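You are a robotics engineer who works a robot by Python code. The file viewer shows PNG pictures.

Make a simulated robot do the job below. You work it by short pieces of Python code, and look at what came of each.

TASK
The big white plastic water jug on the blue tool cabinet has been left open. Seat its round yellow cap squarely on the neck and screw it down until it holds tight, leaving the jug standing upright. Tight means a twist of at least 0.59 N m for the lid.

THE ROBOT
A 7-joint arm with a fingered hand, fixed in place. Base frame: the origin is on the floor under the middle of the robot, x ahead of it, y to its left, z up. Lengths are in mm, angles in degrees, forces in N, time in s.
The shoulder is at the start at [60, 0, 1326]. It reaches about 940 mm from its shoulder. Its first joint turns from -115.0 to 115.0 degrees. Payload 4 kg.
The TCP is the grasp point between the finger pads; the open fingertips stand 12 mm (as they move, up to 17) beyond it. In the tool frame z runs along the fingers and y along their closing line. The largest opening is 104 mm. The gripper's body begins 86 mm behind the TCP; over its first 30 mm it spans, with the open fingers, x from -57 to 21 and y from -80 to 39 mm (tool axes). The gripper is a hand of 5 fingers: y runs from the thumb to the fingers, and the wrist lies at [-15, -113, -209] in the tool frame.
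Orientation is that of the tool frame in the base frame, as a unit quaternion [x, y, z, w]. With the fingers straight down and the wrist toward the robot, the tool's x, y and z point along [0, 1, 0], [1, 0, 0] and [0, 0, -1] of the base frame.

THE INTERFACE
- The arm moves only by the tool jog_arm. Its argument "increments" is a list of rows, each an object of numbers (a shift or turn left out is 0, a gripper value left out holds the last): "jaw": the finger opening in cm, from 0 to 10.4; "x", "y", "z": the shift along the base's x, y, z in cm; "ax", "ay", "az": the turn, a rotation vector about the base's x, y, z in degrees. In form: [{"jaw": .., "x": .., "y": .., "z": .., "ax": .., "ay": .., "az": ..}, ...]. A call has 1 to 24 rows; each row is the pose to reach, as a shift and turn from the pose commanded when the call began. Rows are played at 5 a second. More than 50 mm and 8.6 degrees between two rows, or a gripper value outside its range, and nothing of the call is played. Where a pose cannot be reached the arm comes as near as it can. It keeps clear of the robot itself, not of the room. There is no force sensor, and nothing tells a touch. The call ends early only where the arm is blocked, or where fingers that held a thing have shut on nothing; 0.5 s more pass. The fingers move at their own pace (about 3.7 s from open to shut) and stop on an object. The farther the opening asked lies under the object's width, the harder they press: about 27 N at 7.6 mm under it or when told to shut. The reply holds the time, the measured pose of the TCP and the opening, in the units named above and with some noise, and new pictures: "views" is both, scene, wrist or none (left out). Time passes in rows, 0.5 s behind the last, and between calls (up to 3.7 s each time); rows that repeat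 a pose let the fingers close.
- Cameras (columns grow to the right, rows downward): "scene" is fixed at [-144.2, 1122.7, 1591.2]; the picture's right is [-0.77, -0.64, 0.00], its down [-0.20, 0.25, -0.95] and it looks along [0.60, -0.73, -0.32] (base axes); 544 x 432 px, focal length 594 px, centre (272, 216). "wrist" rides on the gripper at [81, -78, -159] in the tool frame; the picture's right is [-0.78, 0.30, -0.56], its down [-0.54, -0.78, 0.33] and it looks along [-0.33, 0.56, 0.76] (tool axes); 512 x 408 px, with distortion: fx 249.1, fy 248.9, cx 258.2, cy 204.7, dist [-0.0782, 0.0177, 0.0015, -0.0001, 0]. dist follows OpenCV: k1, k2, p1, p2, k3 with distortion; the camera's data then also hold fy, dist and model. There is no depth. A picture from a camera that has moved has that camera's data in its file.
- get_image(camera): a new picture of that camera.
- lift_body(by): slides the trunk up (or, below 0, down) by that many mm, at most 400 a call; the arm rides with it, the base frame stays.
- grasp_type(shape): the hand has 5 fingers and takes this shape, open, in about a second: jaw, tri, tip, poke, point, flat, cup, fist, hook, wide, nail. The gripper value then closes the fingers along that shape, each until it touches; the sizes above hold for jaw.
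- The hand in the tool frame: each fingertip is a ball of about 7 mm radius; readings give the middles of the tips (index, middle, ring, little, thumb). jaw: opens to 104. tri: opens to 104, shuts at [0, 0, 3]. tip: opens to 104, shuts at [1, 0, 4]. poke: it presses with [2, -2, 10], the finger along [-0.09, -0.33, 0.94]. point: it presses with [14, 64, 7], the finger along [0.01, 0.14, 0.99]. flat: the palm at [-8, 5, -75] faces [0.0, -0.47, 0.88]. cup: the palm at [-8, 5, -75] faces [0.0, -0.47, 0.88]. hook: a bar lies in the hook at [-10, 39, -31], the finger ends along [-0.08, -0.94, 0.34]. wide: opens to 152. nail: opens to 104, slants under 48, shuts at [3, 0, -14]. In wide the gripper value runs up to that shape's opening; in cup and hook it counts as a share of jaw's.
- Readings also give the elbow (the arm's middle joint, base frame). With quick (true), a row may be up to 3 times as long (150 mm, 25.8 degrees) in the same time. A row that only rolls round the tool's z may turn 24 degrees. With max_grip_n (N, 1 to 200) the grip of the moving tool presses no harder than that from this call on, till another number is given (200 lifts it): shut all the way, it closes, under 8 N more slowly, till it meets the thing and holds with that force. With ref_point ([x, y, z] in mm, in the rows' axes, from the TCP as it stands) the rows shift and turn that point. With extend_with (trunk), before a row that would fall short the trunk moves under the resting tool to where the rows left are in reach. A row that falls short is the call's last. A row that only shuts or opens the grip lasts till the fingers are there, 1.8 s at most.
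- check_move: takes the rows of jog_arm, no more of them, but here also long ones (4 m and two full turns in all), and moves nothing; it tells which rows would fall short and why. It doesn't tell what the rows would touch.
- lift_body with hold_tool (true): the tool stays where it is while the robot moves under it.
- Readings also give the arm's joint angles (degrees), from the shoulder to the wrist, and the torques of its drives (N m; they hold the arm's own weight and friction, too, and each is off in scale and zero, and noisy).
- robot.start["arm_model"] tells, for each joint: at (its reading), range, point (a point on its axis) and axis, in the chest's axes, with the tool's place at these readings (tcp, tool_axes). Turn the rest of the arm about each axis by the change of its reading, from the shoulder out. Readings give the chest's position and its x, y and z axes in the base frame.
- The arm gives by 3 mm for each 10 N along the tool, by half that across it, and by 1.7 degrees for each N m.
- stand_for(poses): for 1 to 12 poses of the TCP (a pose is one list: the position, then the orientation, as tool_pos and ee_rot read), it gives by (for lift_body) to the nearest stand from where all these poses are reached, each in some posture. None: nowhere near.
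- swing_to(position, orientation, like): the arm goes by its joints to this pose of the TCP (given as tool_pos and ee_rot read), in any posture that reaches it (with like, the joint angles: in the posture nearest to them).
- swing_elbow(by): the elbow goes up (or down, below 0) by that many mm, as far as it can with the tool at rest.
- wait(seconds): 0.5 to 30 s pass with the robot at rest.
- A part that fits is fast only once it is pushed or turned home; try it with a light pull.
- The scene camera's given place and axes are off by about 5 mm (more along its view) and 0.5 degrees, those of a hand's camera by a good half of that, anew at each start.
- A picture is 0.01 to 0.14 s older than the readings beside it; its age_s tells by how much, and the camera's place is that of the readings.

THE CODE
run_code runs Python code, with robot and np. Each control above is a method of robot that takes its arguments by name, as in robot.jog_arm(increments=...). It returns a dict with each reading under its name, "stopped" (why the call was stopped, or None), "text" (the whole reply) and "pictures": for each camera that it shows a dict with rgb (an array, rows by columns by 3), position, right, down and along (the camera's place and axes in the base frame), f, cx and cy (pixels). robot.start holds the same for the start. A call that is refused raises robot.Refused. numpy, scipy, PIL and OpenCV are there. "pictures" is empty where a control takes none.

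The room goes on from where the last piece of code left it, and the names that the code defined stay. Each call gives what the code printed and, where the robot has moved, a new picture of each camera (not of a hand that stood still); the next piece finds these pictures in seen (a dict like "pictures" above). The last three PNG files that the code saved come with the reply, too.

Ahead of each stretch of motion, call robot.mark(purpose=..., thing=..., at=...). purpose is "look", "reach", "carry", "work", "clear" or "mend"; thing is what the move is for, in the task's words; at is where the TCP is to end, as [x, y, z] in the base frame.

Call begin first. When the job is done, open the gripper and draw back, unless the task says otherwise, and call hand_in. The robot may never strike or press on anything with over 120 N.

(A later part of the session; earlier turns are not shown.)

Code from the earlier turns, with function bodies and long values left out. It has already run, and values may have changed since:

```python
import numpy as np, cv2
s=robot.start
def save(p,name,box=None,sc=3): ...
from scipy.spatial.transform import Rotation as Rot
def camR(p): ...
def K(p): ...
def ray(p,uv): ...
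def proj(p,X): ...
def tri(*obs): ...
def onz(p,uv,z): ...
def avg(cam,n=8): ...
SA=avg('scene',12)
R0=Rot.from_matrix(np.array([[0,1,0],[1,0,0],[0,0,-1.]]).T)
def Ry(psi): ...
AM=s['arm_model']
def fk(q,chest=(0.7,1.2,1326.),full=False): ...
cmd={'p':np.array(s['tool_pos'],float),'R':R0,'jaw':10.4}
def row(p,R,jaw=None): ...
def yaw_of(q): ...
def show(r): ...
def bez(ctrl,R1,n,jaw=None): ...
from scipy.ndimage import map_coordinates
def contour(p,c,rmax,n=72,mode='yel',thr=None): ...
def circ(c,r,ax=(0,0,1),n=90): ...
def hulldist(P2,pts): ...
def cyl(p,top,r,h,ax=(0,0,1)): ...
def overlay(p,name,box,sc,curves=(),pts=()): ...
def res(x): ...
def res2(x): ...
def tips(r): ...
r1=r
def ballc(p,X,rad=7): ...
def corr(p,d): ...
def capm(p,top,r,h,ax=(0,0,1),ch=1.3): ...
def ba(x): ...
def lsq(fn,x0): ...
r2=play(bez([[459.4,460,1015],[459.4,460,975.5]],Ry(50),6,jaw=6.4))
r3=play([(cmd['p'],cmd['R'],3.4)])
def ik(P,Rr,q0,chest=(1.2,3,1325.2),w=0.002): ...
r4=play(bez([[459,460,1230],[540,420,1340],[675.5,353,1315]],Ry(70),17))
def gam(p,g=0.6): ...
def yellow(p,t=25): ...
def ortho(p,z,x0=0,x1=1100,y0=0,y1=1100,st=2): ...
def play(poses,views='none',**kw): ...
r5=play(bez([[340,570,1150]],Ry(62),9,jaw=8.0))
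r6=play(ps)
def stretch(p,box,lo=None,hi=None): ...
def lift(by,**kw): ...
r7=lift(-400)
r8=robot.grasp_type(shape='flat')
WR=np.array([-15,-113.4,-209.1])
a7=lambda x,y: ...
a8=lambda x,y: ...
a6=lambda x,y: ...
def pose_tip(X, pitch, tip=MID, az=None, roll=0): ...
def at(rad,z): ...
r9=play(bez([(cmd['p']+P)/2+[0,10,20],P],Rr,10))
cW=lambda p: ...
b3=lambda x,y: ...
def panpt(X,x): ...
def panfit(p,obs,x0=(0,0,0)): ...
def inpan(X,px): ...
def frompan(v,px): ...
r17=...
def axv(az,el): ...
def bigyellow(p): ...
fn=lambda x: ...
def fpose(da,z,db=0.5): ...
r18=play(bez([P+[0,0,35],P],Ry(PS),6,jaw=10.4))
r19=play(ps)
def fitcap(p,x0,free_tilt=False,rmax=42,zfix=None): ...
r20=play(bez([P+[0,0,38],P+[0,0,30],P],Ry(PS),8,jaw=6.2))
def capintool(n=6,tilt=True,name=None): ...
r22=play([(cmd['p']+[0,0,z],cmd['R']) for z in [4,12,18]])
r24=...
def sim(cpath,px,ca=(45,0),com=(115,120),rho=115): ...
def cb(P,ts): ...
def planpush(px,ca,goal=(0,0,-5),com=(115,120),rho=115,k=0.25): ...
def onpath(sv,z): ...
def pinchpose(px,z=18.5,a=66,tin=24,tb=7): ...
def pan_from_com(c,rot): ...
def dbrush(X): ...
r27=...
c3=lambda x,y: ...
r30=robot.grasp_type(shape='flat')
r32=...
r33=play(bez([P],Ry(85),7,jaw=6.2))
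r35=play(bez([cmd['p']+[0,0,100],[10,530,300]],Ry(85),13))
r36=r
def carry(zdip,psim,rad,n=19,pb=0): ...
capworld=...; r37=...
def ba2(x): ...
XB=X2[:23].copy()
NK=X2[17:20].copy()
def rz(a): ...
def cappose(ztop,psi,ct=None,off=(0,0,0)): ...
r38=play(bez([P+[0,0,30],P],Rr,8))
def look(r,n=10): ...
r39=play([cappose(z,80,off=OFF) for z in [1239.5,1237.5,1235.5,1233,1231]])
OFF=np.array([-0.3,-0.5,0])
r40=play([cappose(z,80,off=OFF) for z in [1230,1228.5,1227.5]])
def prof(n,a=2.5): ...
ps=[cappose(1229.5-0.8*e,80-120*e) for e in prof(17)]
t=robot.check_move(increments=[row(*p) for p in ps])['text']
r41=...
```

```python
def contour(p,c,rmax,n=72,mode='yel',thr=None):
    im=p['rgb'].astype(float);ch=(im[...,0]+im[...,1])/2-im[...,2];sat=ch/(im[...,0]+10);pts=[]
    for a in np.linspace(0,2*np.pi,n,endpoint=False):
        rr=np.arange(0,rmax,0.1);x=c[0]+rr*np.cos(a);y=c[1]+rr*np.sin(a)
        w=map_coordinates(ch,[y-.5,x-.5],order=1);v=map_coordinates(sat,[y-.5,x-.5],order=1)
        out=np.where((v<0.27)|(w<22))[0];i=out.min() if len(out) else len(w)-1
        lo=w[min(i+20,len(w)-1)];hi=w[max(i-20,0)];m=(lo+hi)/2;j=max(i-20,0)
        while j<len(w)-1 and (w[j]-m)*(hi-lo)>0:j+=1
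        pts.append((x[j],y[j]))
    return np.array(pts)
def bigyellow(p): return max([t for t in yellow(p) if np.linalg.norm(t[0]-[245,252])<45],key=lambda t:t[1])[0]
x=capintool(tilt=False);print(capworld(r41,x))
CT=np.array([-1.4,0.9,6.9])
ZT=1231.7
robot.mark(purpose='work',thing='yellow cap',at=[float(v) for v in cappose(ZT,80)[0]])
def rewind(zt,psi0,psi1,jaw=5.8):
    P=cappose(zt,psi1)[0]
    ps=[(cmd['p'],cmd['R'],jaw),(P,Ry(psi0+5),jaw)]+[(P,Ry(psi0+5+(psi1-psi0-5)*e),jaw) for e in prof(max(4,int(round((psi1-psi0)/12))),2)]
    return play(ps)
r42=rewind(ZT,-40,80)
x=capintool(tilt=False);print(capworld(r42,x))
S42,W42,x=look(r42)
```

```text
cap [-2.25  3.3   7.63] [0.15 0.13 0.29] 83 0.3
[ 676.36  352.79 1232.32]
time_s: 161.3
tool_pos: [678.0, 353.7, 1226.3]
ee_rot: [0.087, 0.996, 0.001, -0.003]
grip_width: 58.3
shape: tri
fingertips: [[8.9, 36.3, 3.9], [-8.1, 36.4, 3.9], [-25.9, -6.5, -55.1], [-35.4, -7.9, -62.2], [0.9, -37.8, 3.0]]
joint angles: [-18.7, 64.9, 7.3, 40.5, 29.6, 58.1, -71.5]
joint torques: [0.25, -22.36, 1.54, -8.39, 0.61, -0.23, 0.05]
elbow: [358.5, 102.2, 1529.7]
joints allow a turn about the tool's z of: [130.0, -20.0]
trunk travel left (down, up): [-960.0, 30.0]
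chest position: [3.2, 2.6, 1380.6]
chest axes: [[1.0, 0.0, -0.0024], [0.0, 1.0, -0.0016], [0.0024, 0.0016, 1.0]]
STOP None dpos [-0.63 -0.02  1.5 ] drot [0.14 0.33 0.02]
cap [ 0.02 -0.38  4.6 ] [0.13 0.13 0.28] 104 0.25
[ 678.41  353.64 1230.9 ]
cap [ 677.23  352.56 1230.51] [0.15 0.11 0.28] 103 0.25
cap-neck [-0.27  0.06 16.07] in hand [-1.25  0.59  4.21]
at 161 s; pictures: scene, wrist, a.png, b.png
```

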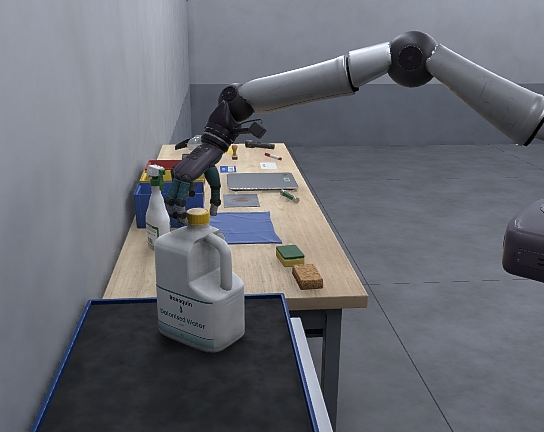

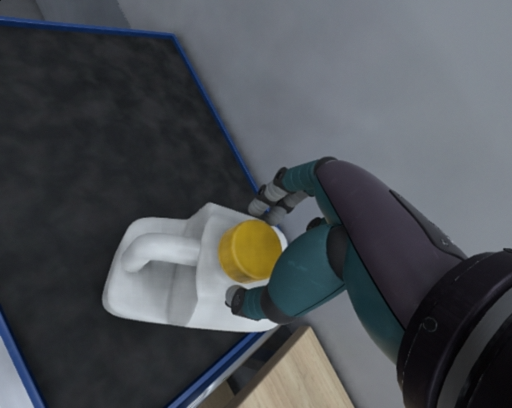

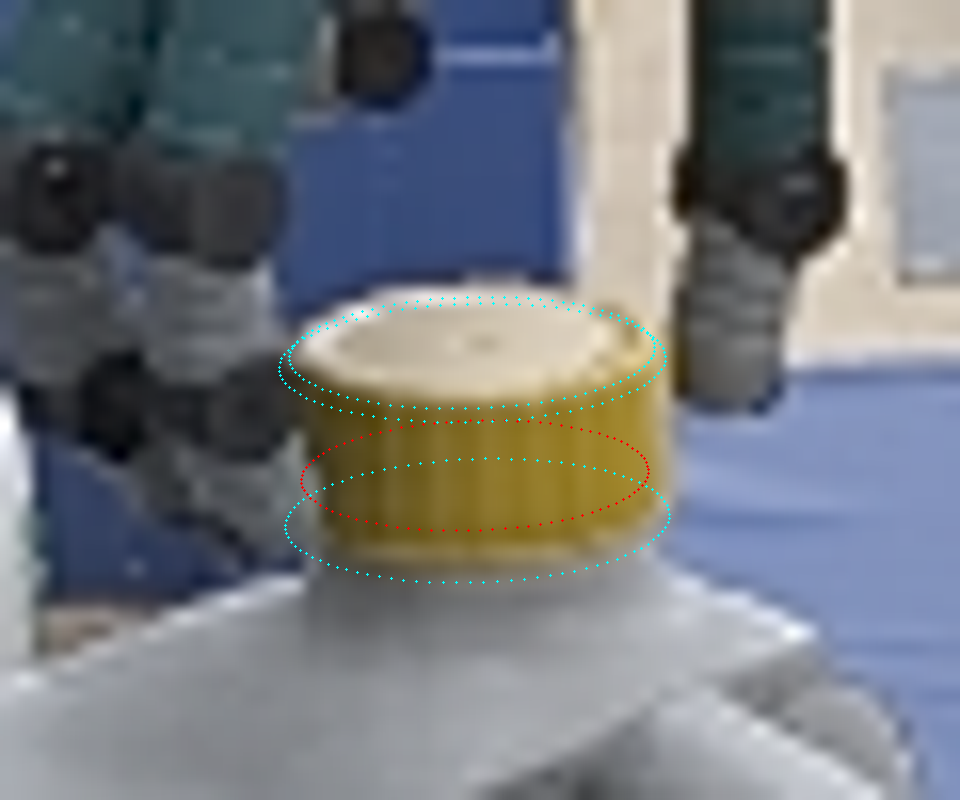

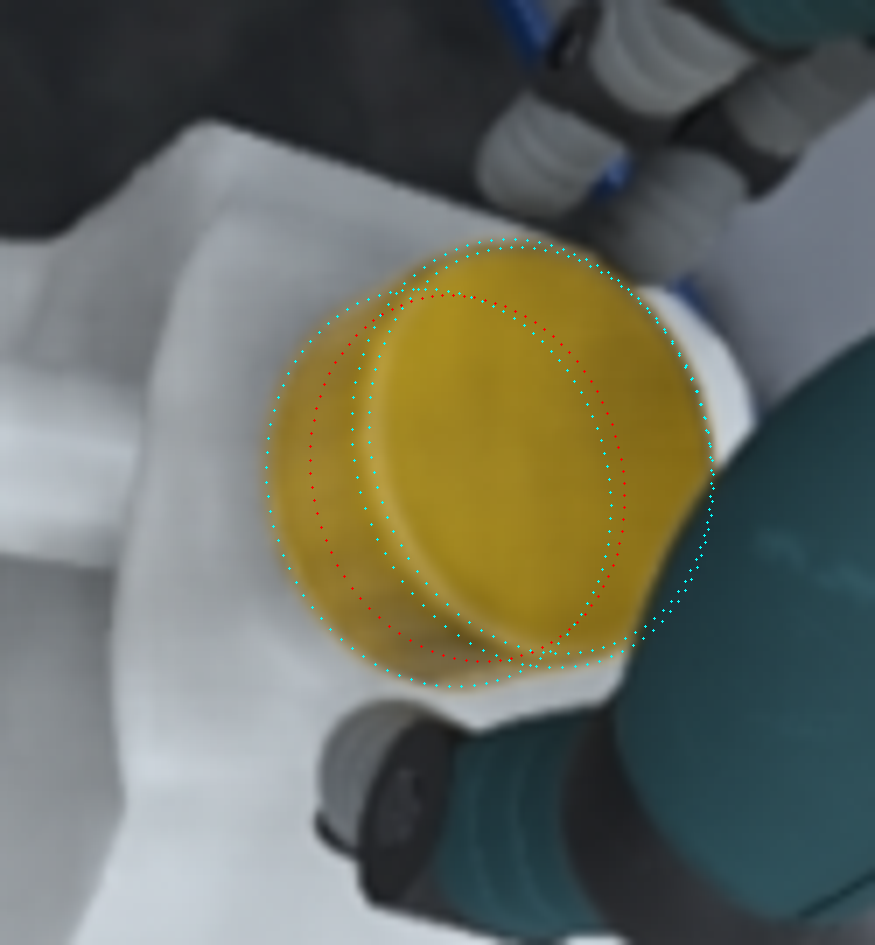

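```python
NK[:2]=[677.3,352.7]
ZT=1230.3
ps=[cappose(ZT,80)+(0.0,)]*2+[cappose(ZT-2.4*e,80-120*e)+(0.0,) for e in prof(17)]
ps[0]=cappose(ZT,80)+(5.2,)
robot.mark(purpose='work',thing='yellow cap',at=[float(v) for v in ps[-1][0]])
r43=play(ps,max_grip_n=12)
x=capintool(tilt=False);print(capworld(r43,x))
S43,W43,x=look(r43)
def jugdiff(S):
    d=np.abs(S['rgb'].astype(int)-SA['rgb'].astype(int)).clip(0,63)*4
    save(d.astype(np.uint8),'c.png',(140,195,260,365),5)
jugdiff(S43)
```

```text
time_s: 166.4
tool_pos: [676.9, 352.1, 1223.4]
ee_rot: [0.907, 0.421, 0.003, 0.002]
grip_width: 39.6
shape: tri
fingertips: [[8.6, 25.6, 3.2], [-8.5, 25.2, 3.4], [-24.1, -5.1, -66.4], [-36.6, -6.8, -70.8], [1.3, -29.5, 3.2]]
joint angles: [-55.5, 76.0, -62.5, 38.4, 24.9, 68.9, 70.5]
joint torques: [1.5, -20.11, -5.24, -2.27, -1.03, 0.51, 0.03]
elbow: [252.1, 280.2, 1466.8]
joints allow a turn about the tool's z of: [10.0, -140.0]
trunk travel left (down, up): [-960.0, 30.0]
chest position: [2.3, 3.1, 1379.8]
chest axes: [[1.0, 0.0002, -0.0017], [-0.0002, 1.0, -0.0027], [0.0017, 0.0027, 1.0]]
STOP None dpos [-0.89  0.99  2.4 ] drot [-0.06 -0.41 -0.2 ]
cap [-0.8   0.95  7.5 ] [0.2  0.15 0.35] 73 0.23
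[ 676.85  353.35 1230.9 ]
cap [ 676.84  352.4  1231.18] [0.1  0.23 0.35] 73 0.24
cap-neck [-0.46 -0.3  16.74] in hand [-0.19  0.22  7.78]
at 166 s; pictures: scene, wrist, a.png, b.png, c.png
```

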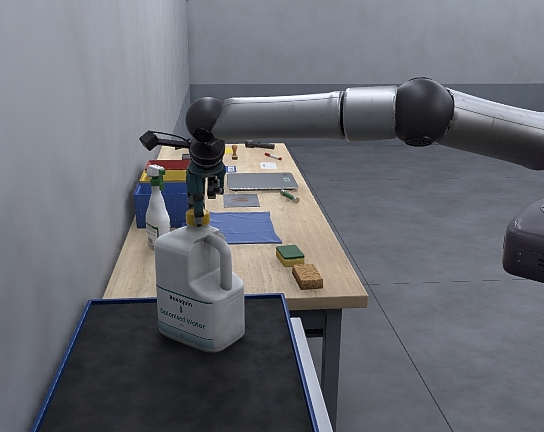

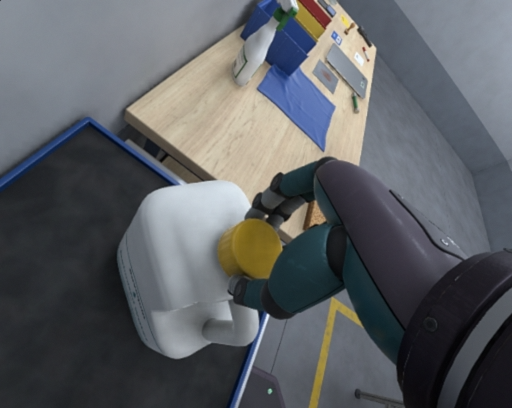

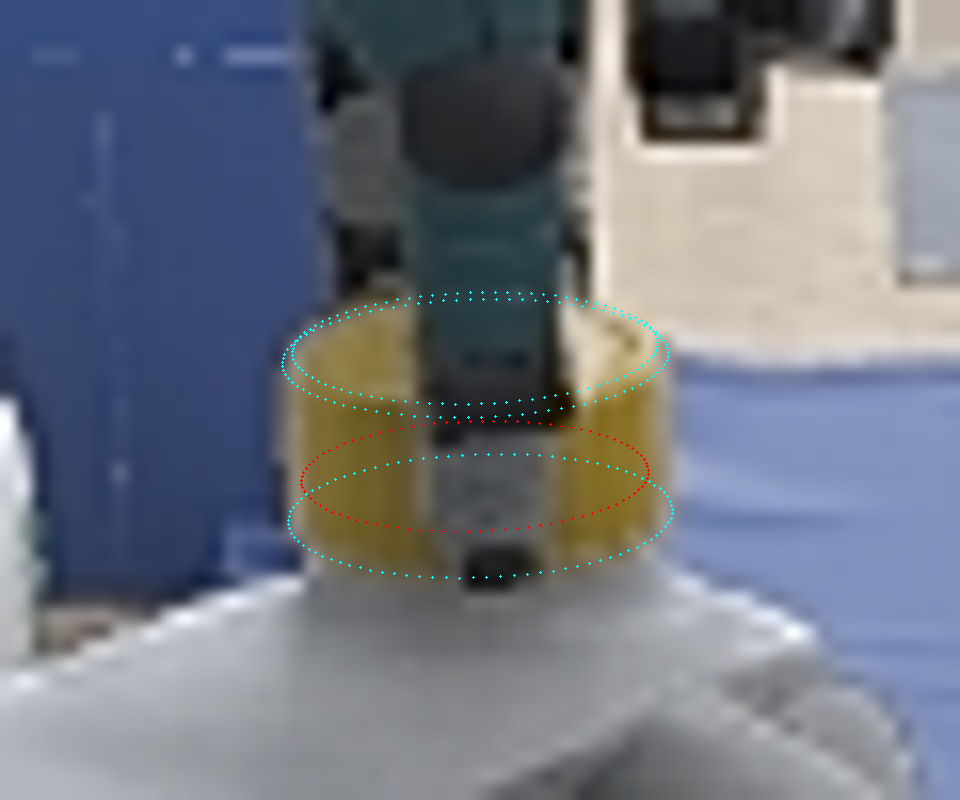

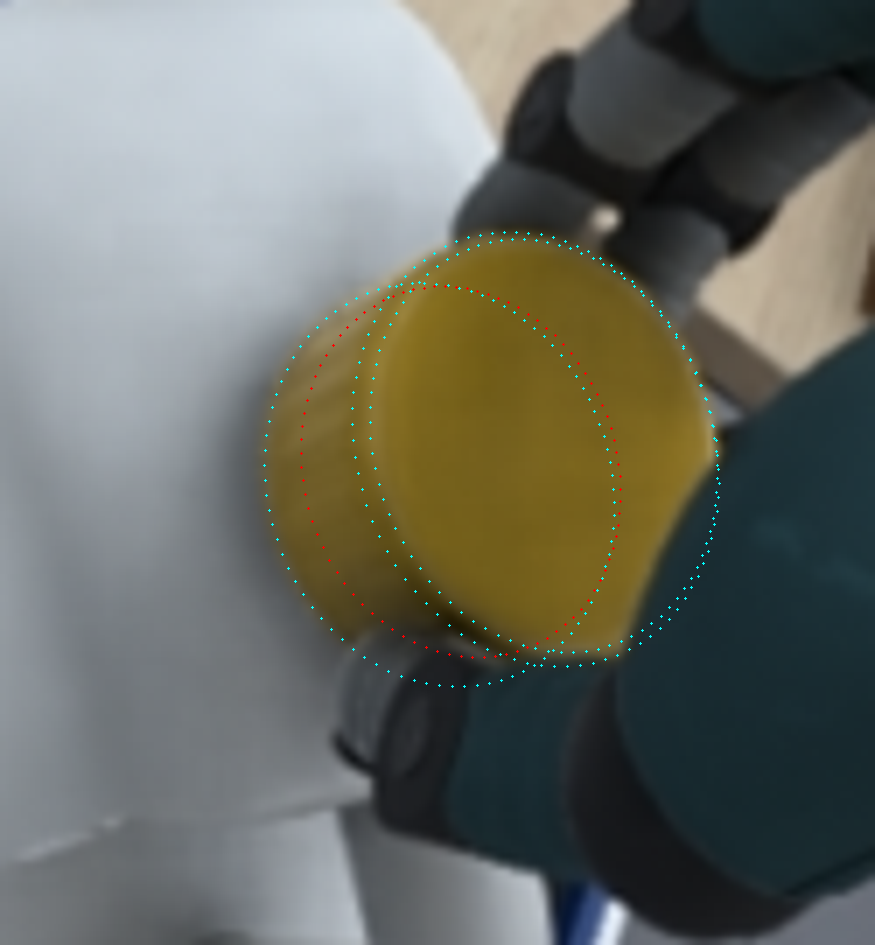

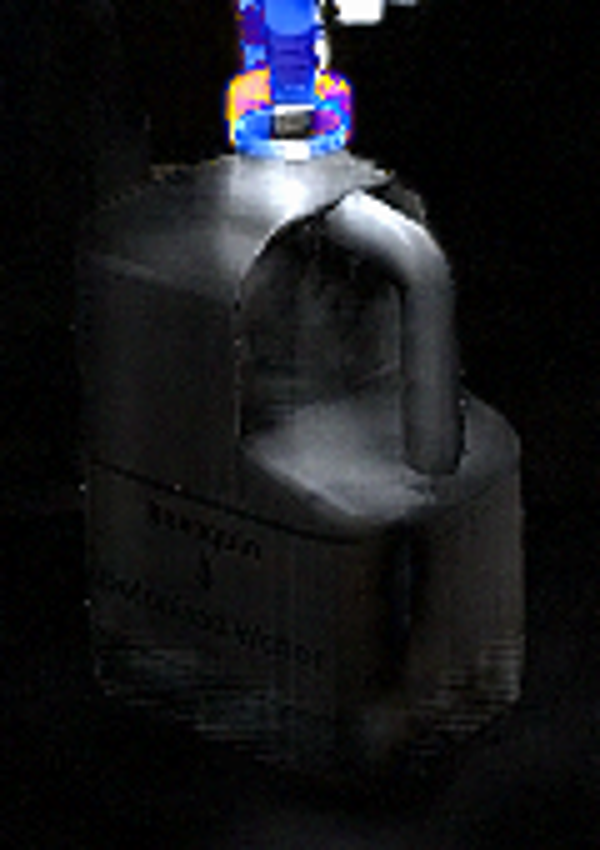

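```python
def jugshift(S):
    g=lambda p:cv2.GaussianBlur(cv2.cvtColor(p['rgb'],cv2.COLOR_RGB2GRAY).astype(np.float32),(0,0),0.7)
    a,b=g(SA),g(S);out=[]
    for (x0,y0,x1,y1) in [(166,293,208,332),(216,252,236,274)]:
        m=cv2.matchTemplate(b[y0-6:y1+6,x0-14:x1+14],a[y0:y1,x0:x1],cv2.TM_CCOEFF_NORMED)
        m=cv2.resize(m,None,fx=10,fy=10,interpolation=cv2.INTER_CUBIC);_,v,_,l=cv2.minMaxLoc(m)
        out+=[(l[0]-4.5)/10-14,(l[1]-4.5)/10-6,v]
    return np.array(out)
def yawlag(r): return (Rot.from_quat(r['ee_rot'])*cmd['R'].inv()).as_rotvec(degrees=True)[2]
def twist(r):
    f=np.array(r['fingertips']);return (f[0,0]+f[1,0])/2-f[4,0]
def show(r):
    print('t',r['time_s'],'grip',r['grip_width'],'tips',[r['fingertips'][i] for i in (0,1,4)],'\n q',r['joint angles'],'tau',r['joint torques'])
    print(' STOP',r['stopped'],'dpos',np.array(r['tool_pos'])-cmd['p'],'drot',(Rot.from_quat(r['ee_rot'])*cmd['R'].inv()).as_rotvec(degrees=True))
print(jugshift(S43))
ZT=1229.0
robot.mark(purpose='work',thing='yellow cap',at=[float(v) for v in cappose(ZT,-40)[0]])
r44=rewind(ZT,-40,80)
S44=avg('scene',10);x=capintool(tilt=False)
def stroke(zt,grip,parts=((80,40),(40,0),(0,-40))):
    for k,(a,b) in enumerate(parts):
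        ps=[cappose(zt-2.4*(80-(a+(b-a)*e))/120,a+(b-a)*e)+(0.0,) for e in prof(6,2)]
        if k==0: ps=[(cmd['p'],cmd['R'],0.0)]+ps
        r=play(ps,max_grip_n=grip);js=jugshift(avg('scene',3));print(' psi',b,'jug',js,'lag',yawlag(r),'twist',twist(r))
        if r['stopped'] or abs(js[0])>0.7 or yawlag(r)>0.6 or twist(r)>2.5:break
    return r,b
r45,psi=stroke(ZT,14)
S45,W45,x=look(r45)
```

```text
[ 0.05 -0.05  0.99  0.15  0.05  1.  ]
t 170.0 grip 58.5 tips [[7.7, 37.1, 4.1], [-8.3, 36.0, 3.5], [0.4, -37.0, 2.5]] 
 q [-19.2, 65.1, 6.1, 40.5, 30.8, 58.0, -72.0] tau [-0.82, -22.57, 0.95, -8.46, 0.52, -0.27, 0.03]
 STOP None dpos [-0.93  0.48  0.7 ] drot [0.13 0.22 0.02]
cap [-0.58 -0.42  6.58] [0.14 0.13 0.28] 100 0.25
t 173.0 grip 38.0 tips [[8.6, 24.9, 4.2], [-7.6, 26.7, 3.6], [-4.7, -29.1, 2.6]] 
 q [-30.9, 54.9, -9.5, 60.8, 30.9, 31.3, -34.6] tau [-0.93, -19.67, -1.44, -7.68, 0.25, -0.6, 0.36]
 STOP None dpos [ 0.45 -0.81  1.3 ] drot [0.15 0.06 0.71]
 psi 40 jug [-4.65  1.05  0.58 -7.65  6.35  0.88] lag 0.7138090879128466 twist 5.2
cap [ 678.62  349.92 1229.63] [0.22 0.06 0.33] 85 0.21
cap-neck [ 1.32 -2.78 15.19] in hand [-2.01 -1.12  7.04]
at 173 s; pictures: scene, wrist, a.png, b.png
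```

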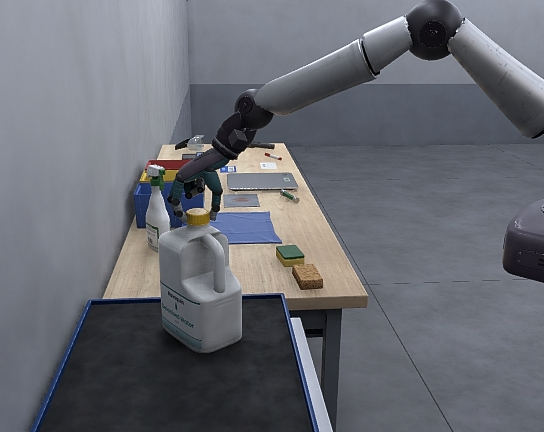

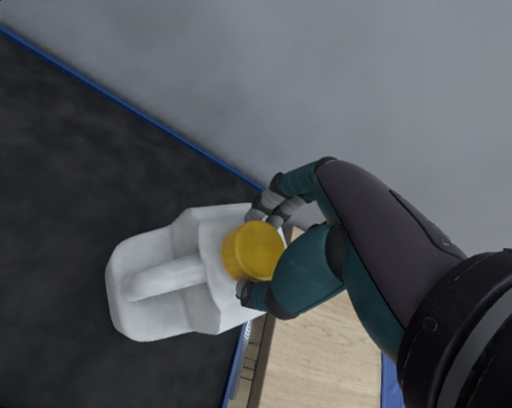

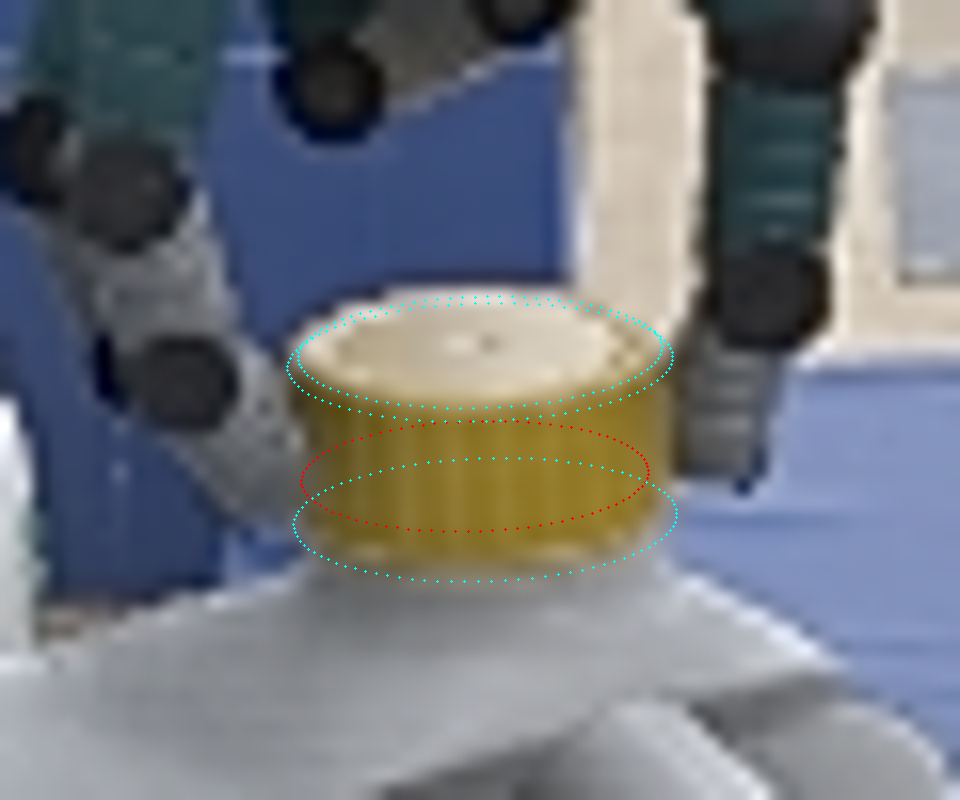

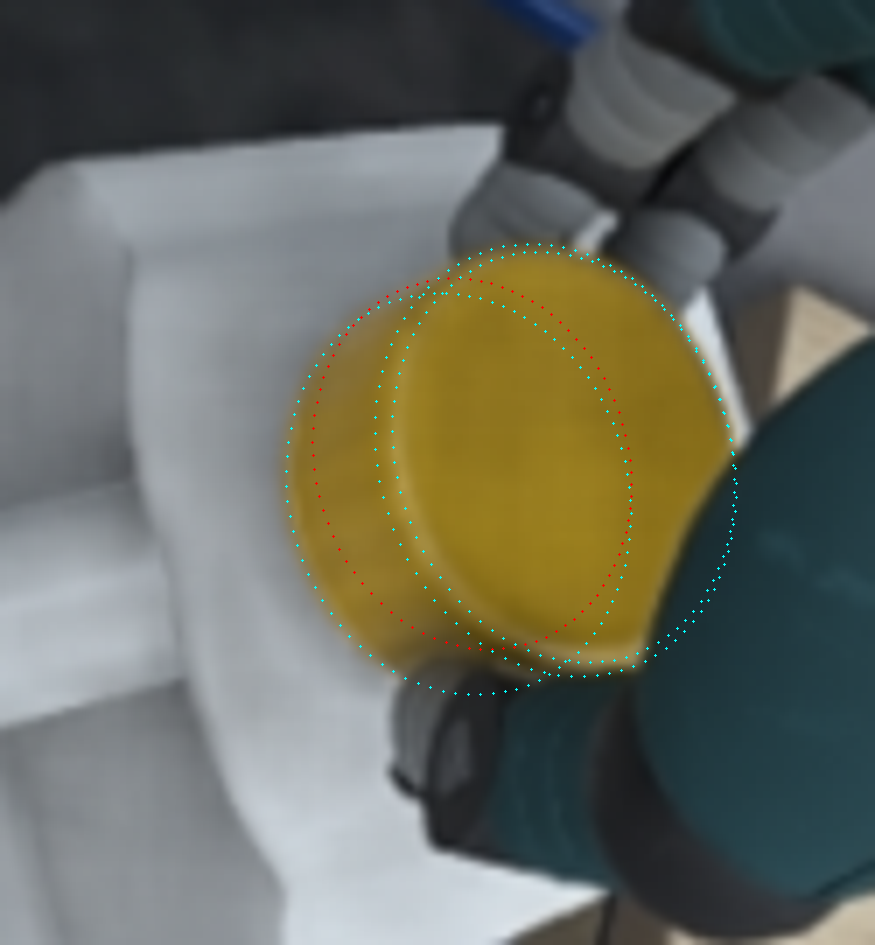

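```python
def frames(q):
    T=np.eye(4);out=[]
    for i in range(7):
        a=np.array(AM['axis'][i]);a/=np.linalg.norm(a);p=np.array(AM['point'][i])
        pw,aw=T[:3,:3]@p+T[:3,3],T[:3,:3]@a
        Rm=Rot.from_rotvec(a*np.radians(q[i]-AM['at'][i])).as_matrix();A_=np.eye(4);A_[:3,:3]=Rm;A_[:3,3]=p-Rm@p;T=T@A_
        out.append((pw/1000,aw,T[:3,:3].copy()))
    return out,(T[:3,:3]@np.array(AM['tcp'])+T[:3,3])/1000
def regr(q):
    F,_=frames(q);Y=np.zeros((7,28))
    for i in range(7):
        Y[i,21+i]=1
        for j in range(i,7):
            for k in range(3):Y[i,3*j+k]=F[i][1]@np.cross(F[j][2][:,k],[0,0,1.])
    return Y
free=[s,r1,r2,r3,r4,r5,r6,r7,r8,r9,r17,r18,r19,r20,r22,r24,r27,r30,r32,r33,r35,r36,r37,r38,r42,r44]
Ys=np.array([regr(r['joint angles']) for r in free]);Ts=np.array([r['joint torques'] for r in free])
sig=np.array([.35,.45,.3,.3,.08,.1,.04]);sc=np.ones(7)
for it in range(6):
    A_=(Ys*(sc/sig)[None,:,None]).reshape(-1,28);th=np.linalg.solve(A_.T@A_+1e-3*np.eye(28),A_.T@(Ts/sig).ravel())
    pred=Ys@th;sig=np.maximum((Ts-pred*sc).std(0),0.02)
print('residual',sig)
def wrench(r,tau=None):
    q=r['joint angles'];F,P=frames(q);J=np.array([np.r_[np.cross(a,P-p),a] for p,a,_ in F])
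    d=(np.array(r['joint torques']) if tau is None else tau)-regr(q)@th
    A_=np.vstack([J/sig[:,None],np.diag([1/20,1/20,1/50,1/0.3,1/0.3,1/5])]);w=np.linalg.lstsq(A_,np.r_[d/sig,np.zeros(6)],rcond=None)[0]
    return w,np.sqrt(np.diag(np.linalg.inv(A_.T@A_)))
for r in [r38,r39,r40,r41,r43,r44,r45]:print(*wrench(r))
```

```text
residual [0.32 0.4  0.25 0.32 0.06 0.08 0.04]
[ 1.5   0.65 -0.45 -0.01  0.24  0.19] [1.25 0.65 0.52 0.16 0.26 0.15]
[ 0.21 -0.34 -3.34  0.02  0.17  0.17] [1.25 0.65 0.52 0.15 0.26 0.15]
[-1.95 -1.81 -5.91  0.07  0.12  0.12] [1.25 0.65 0.53 0.15 0.26 0.15]
[ 0.22  1.25 -4.09  0.1   0.06 -0.04] [1.12 0.83 0.55 0.18 0.24 0.15]
[-1.06 -3.21 -2.25  0.06  0.14 -0.16] [1.12 0.83 0.55 0.18 0.24 0.15]
[ 0.62  0.63 -0.26 -0.19  0.13  0.09] [1.25 0.64 0.53 0.15 0.26 0.15]
[ 0.48  0.96 -1.77 -0.26  0.22 -0.41] [1.17 0.67 0.6  0.17 0.23 0.12]
at 173 s; pictures: none, as the robot has not moved
```

```python
def status(r):
    w,sd=wrench(r);x=capintool(tilt=False)
    print(' wrench',w,'lag',round(yawlag(r),2),'twist',round(twist(r),1))
robot.mark(purpose='work',thing='yellow cap',at=[float(v) for v in cmd['p']])
P0=cmd['p'].copy()
r46=play([(P0+[0,0,-z],cmd['R'],2.6) for z in [0,1,3,5.5,8,10]],max_grip_n=24);status(r46)
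S46,W46,x=look(r46)
```

```text
t 174.4 grip 35.6 tips [[7.5, 24.5, 4.2], [-9.0, 25.4, 2.5], [-1.2, -29.5, 3.0]] 
 q [-30.8, 55.1, -9.2, 60.7, 30.9, 30.8, -34.9] tau [-0.45, -11.43, -0.08, -2.06, 0.0, 0.23, 0.39]
 STOP None dpos [-1.85  0.09 10.1 ] drot [ 0.26 -0.25  0.97]
cap [-0.47 -0.47  8.4 ] [0.22 0.15 0.38] 80 0.24
 wrench [  0.18   1.2  -14.6    0.2   -0.01  -0.44] lag 0.97 twist 0.4
cap [ 678.8   352.11 1229.11] [0.26 0.08 0.38] 80 0.25
cap-neck [ 1.5  -0.59 14.67] in hand [ 0.75 -1.78  7.7 ]
at 174 s; pictures: scene, wrist, a.png, b.png
```

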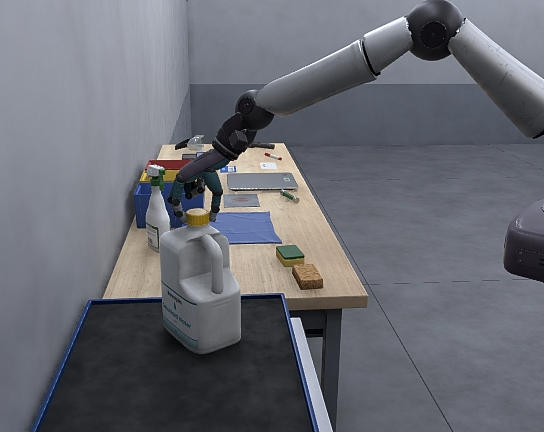

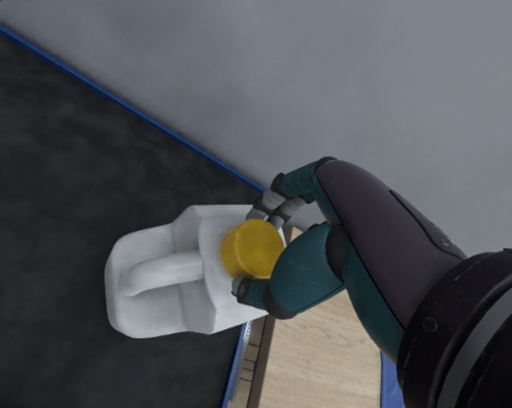

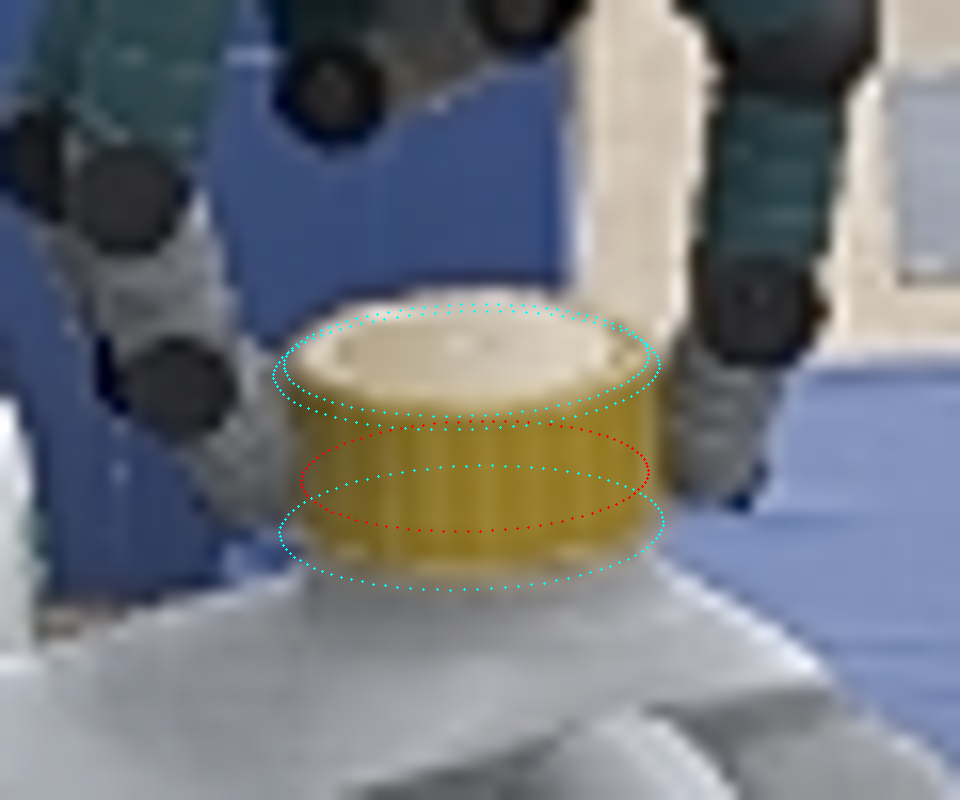

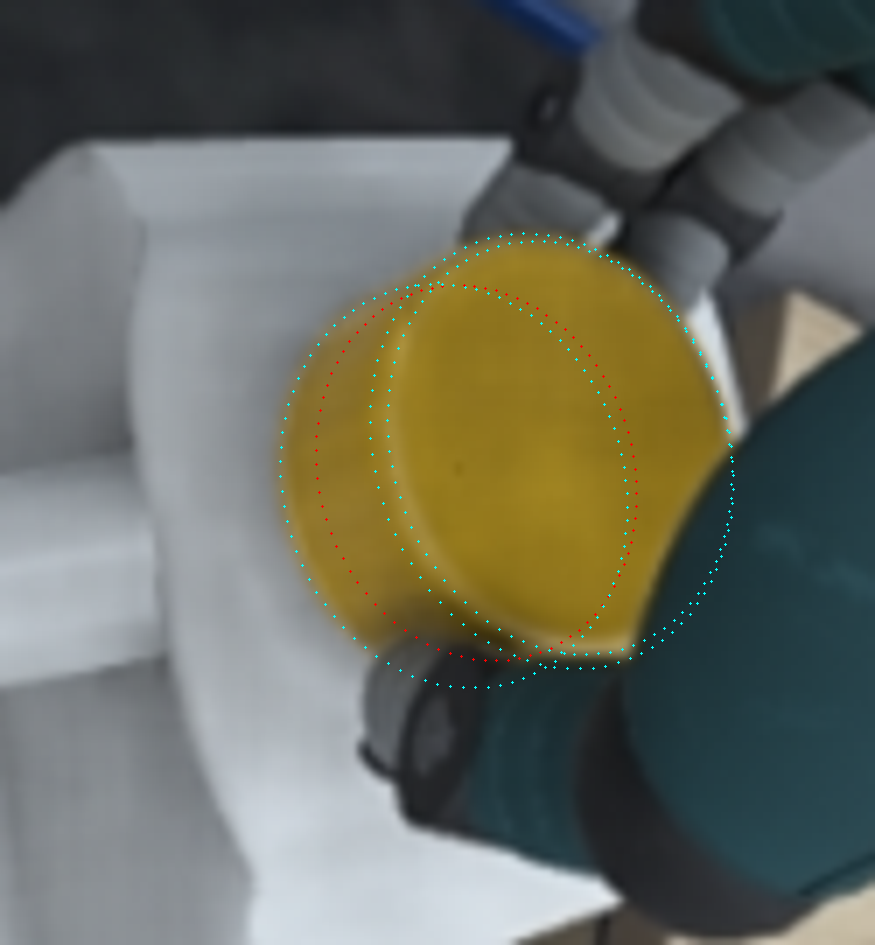

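```python
def jugangle(S):
    # label face of the jug, turned about the neck axis, matched against the first picture
    Sx=corr(SA,XB[:6]);g=lambda p:cv2.GaussianBlur(cv2.cvtColor(p['rgb'],cv2.COLOR_RGB2GRAY).astype(np.float32),(0,0),0.8)
    a=g(SA);b=g(S);a=a-cv2.GaussianBlur(a,(0,0),3);b=b-cv2.GaussianBlur(b,(0,0),3)
    uv=np.array([(u,v) for u in range(162,209) for v in np.arange(283+(u-157)*0.32,325+(u-157)*0.32)])+.5
    n=axv(93,0);D=np.c_[(uv-[272,216])/593.5,np.ones(len(uv))]@camR(Sx).T;o=Sx['position']
    X=o+D*(((NK-o)@n+57)/(D@n))[:,None];va=map_coordinates(a,(uv-.5).T[::-1],order=1)
    def sc(x):
        u2=proj(Sx,rz(x[0]).apply(X-NK)+NK+[x[1],x[2],0]);return -np.corrcoef(va,map_coordinates(b,(u2-.5).T[::-1],order=1))[0,1]
    from scipy.optimize import minimize
    x0=min(([k,0,0] for k in np.arange(-45,6,1.)),key=sc);m=minimize(sc,x0,method='Powell');return m.x,-m.fun
print([jugangle(S) for S in (S44,S45,S46)])
P0=cmd['p'].copy()
r47=play([(P0+[0,0,-z],Ry(a),2.6) for z,a in [(2.5,40),(5,40),(6,39),(6,37),(6,35),(6,33),(6,32)]]);status(r47)
S47,W47,x=look(r47);print(jugangle(S47))
```

```text
[(array([-0.  ,  0.  , -0.01]), np.float64(0.9996894595135611)), (array([-14.56,   2.68,  -1.76]), np.float64(0.9161933805204054)), (array([-18.21,   1.87,  -0.41]), np.float64(0.8761570942425544))]
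t 176.1 grip 36.2 tips [[10.0, 23.2, 2.7], [-8.2, 25.3, 2.7], [-7.9, -28.8, 2.4]] 
 q [-36.0, 55.3, -15.9, 62.1, 30.3, 28.3, -23.7] tau [0.86, -7.66, -1.25, 0.8, -0.62, 0.49, 0.02]
 STOP None dpos [-0.85  1.59 15.8 ] drot [ 0.23 -0.52  0.61]
cap [-0.94 -2.86  9.41] [0.17 0.14 0.31] 85 0.23
 wrench [  1.13  -0.95 -20.35   0.2   -0.34  -0.27] lag 0.61 twist 8.8
cap [ 677.35  351.99 1229.07] [0.21 0.07 0.31] 85 0.23
cap-neck [ 0.05 -0.71 14.63] in hand [-1.91 -1.72  7.98]
(array([-18.23,   1.9 ,  -0.42]), np.float64(0.8758863286017163))
at 176 s; pictures: scene, wrist, a.png, b.png
```

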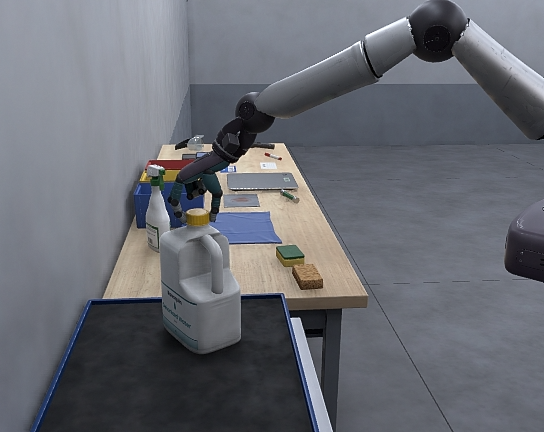

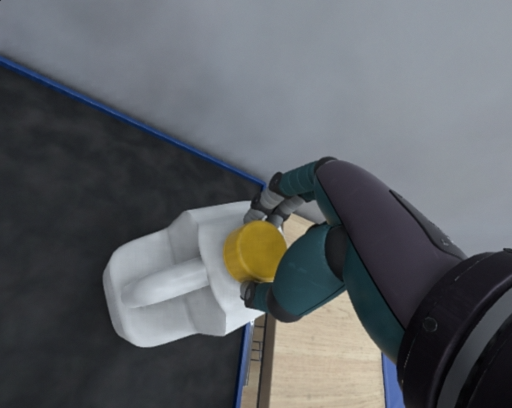

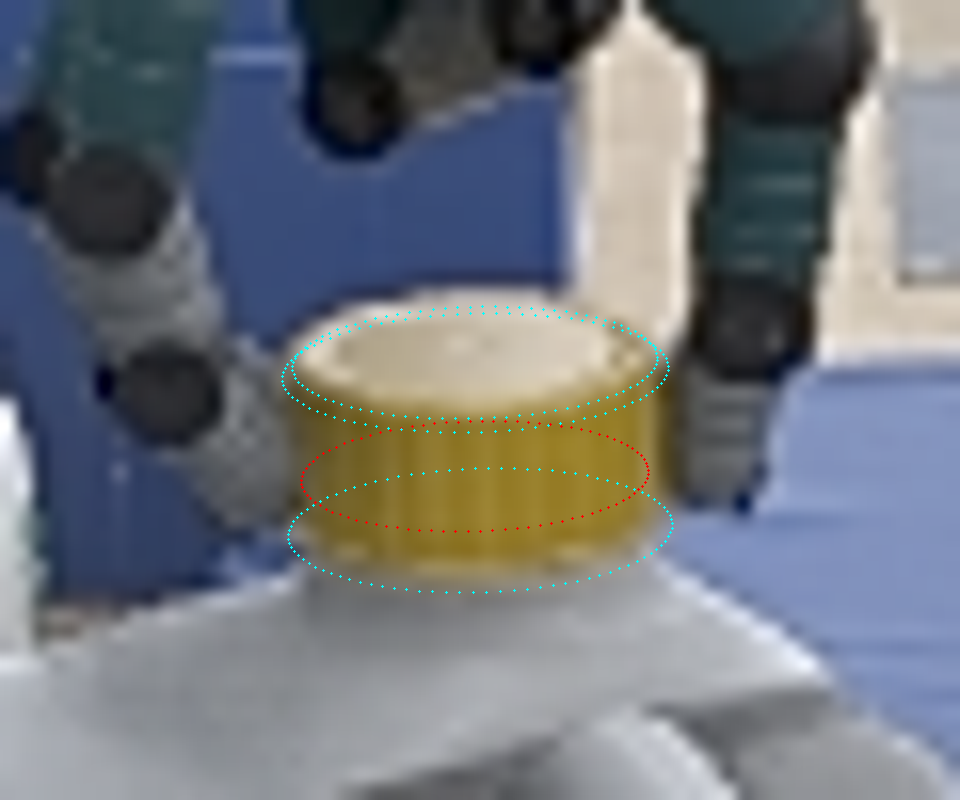

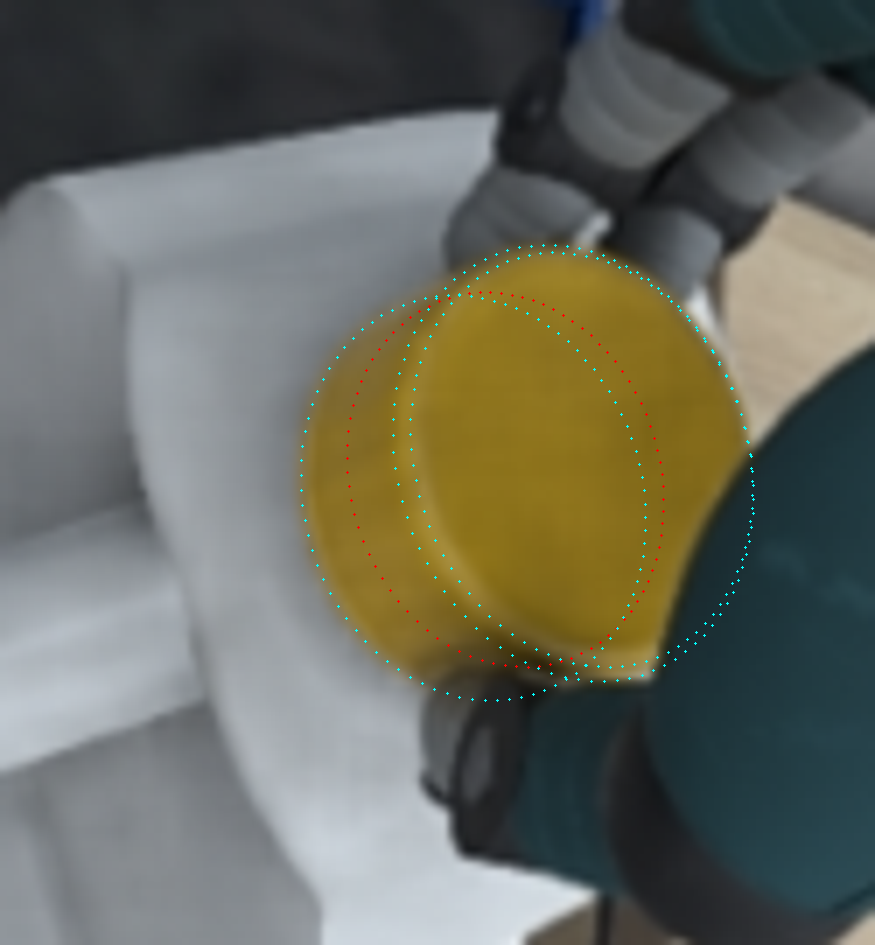

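```python
r48=play([(cmd['p'],cmd['R'],0.0)],max_grip_n=200);status(r48)
S48,W48,x=look(r48);print(jugangle(S48))
```

```text
t 176.6 grip 36.1 tips [[10.0, 23.2, 2.7], [-8.3, 24.9, 2.5], [-8.7, -28.3, 2.2]] 
 q [-36.1, 55.3, -16.0, 62.1, 30.2, 28.2, -23.6] tau [1.59, -7.83, -1.48, 0.75, -0.7, 0.37, -0.03]
 STOP None dpos [-1.15  1.89 15.8 ] drot [ 0.23 -0.52  0.51]
cap [-0.83 -3.37  9.39] [0.17 0.14 0.32] 84 0.23
 wrench [  1.82  -1.62 -20.28   0.27  -0.33  -0.19] lag 0.51 twist 9.5
cap [ 677.35  352.   1228.98] [0.21 0.07 0.31] 84 0.24
cap-neck [ 0.05 -0.7  14.54] in hand [-1.81 -2.13  7.89]
(array([-18.22,   1.91,  -0.42]), np.float64(0.8759217716538188))
at 177 s; pictures: scene, wrist, a.png, b.png
```

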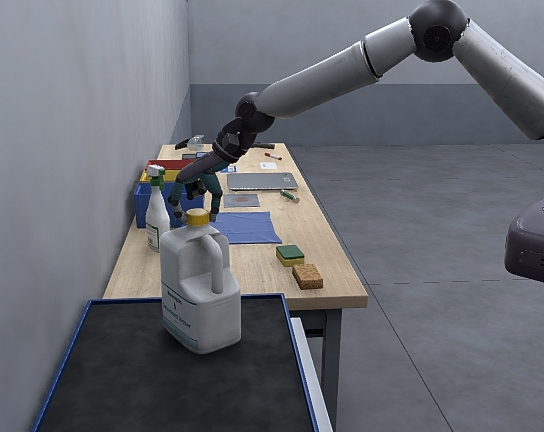

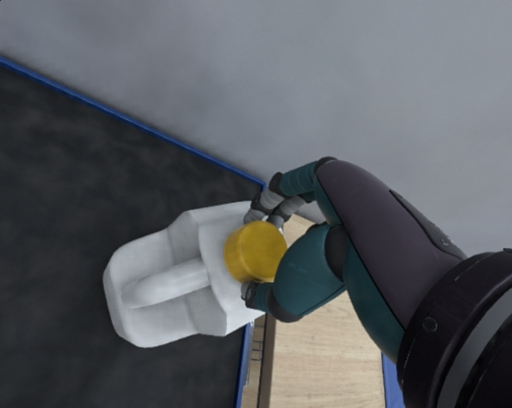

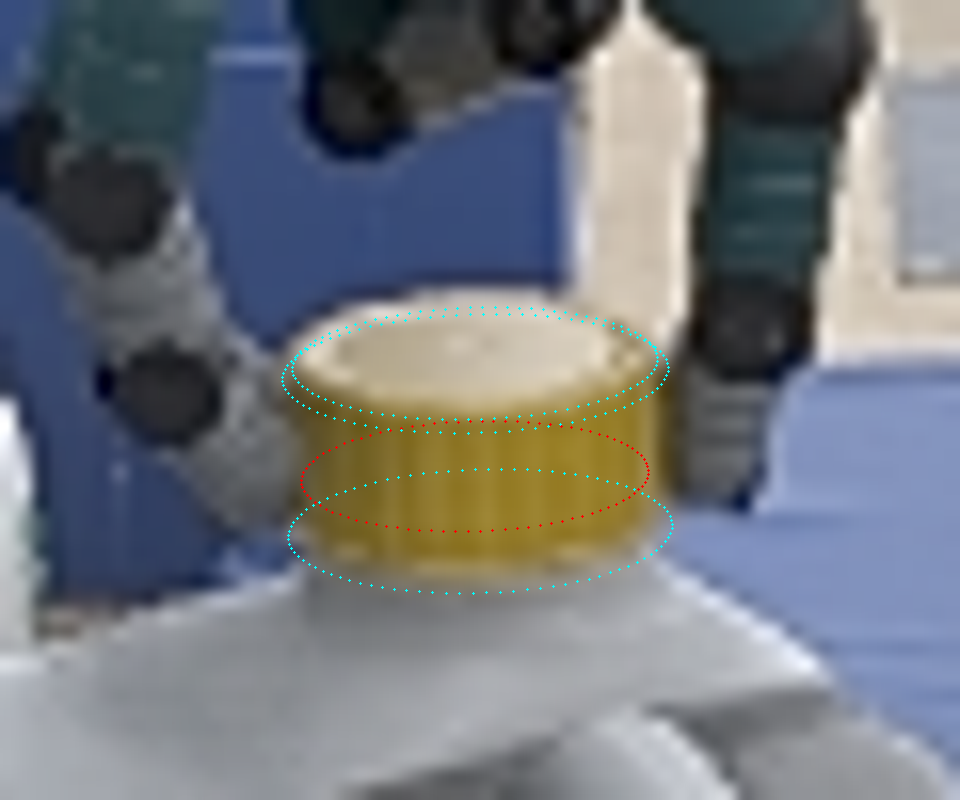

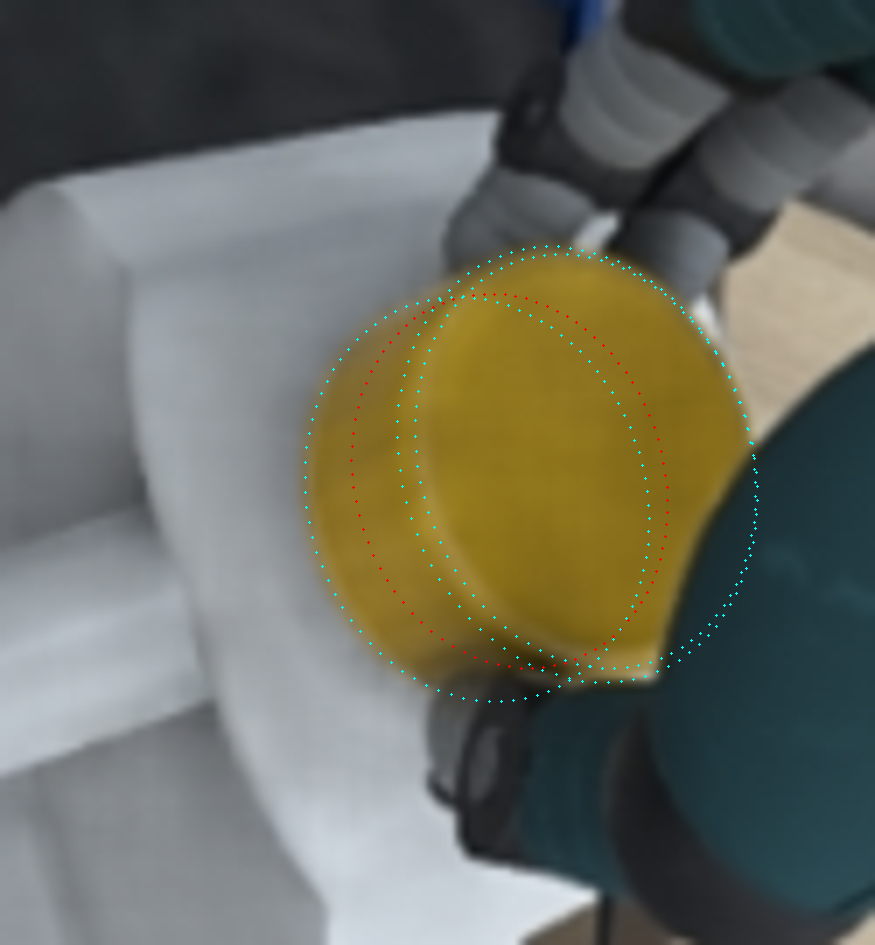

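```python
NK[:2]=[677.8,352.0];ZT=1229.3
def tiltpose(psi,dz=0,th=35,c=(-1.0,1.0,6.0),sh=(0,0)):
    # c: cap top centre from the TCP (along closing line, sideways, up)
    Rr=rz(psi)*Rot.from_euler('x',th,degrees=True)*R0
    return np.array([NK[0],NK[1],ZT+dz])-rz(psi).apply(np.array(c)-[sh[0],sh[1],0]),Rr
P,Rr=tiltpose(0);print('wrist',Rr.apply(WR),'tips',P+Rr.apply(r44['fingertips'])-[NK[0],NK[1],ZT])
P0=cmd['p'].copy()
ps=[(P0+[0,0,z],Ry(a),j) for z,a,j in [(0,36,0),(2,41,0),(7,42,0),(12,42,0),(15.5,42,0),(15.5,42,5.8)]]
ps+=[tiltpose(42-7*e,th=35*e)+(5.8,) for e in prof(7,2)]
t=robot.check_move(increments=[row(*p) for p in ps+[tiltpose(35,-18),tiltpose(10,-18),tiltpose(-15,-18)]])['text'];print(t)
if t.startswith('every') and Rr.apply(WR)[1]<-50:
    robot.mark(purpose='work',thing='yellow cap',at=[float(v) for v in ps[-1][0]])
    r49=play(ps);print(wrench(r49)[0])
    def look(r,n=10):
        S=avg('scene',n);W=avg('wrist',n);x,m,c=fitcap(W,[NK[0],NK[1],ZT],rmax=48)
        Sx=corr(S,XB[:6]);Wx=cW(W);Sx['rgb']=gam(S,.75)
        overlay(Sx,'a.png',(163,180,238,245),13,[]);overlay(Wx,'b.png',(180,185,305,320),6,[m])
        psi=np.degrees(np.arctan2(*Rot.from_quat(r['ee_rot']).apply([0,1,0])[1::-1]))
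        print('tips from cap top',rz(-psi).apply(tips(r)[[0,1,4]]-x).round(1).tolist(),'jug',jugangle(S))
        return S,W,x
    S49,W49,x=look(r49)
```

```text
wrist [-113.4  -132.22  162.68] tips [[ 38.1    7.66  -4.94]
 [ 37.    -5.79 -13.63]
 [ -6.7  -52.63  24.5 ]
 [ -6.3  -66.79  23.62]
 [-36.     0.76  -7.82]]
every row is in reach
fingertips at the last pose, as now bent (base frame): [[703.0, 355.0, 1209.0], [700.0, 339.0, 1198.0], [659.0, 295.0, 1245.0], [655.0, 284.0, 1242.0], [648.0, 353.0, 1199.0]]
t 181.1 grip 57.5 tips [[9.0, 37.6, 3.3], [-7.3, 35.9, 4.0], [0.1, -36.3, 2.3]] 
 q [-12.9, 62.5, 7.8, 54.0, 49.6, 45.2, -38.7] tau [0.06, -21.76, 1.79, -8.25, 0.58, -0.06, -0.02]
 STOP None dpos [-0.79 -0.25  1.2 ] drot [-0.11 -0.04  0.05]
[ 1.63  0.07 -0.31  0.15  0.36  0.35]
cap [ 679.18  352.82 1228.55] [0.09 0.14 0.3 ] 99 0.36
tips from cap top [[36.2, 8.6, -1.6], [34.5, -4.3, -11.5], [-37.7, 0.8, -5.9]] jug (array([-18.23,   1.8 ,  -0.3 ]), np.float64(0.8763473841940933))
at 181 s; pictures: scene, wrist, a.png, b.png
```

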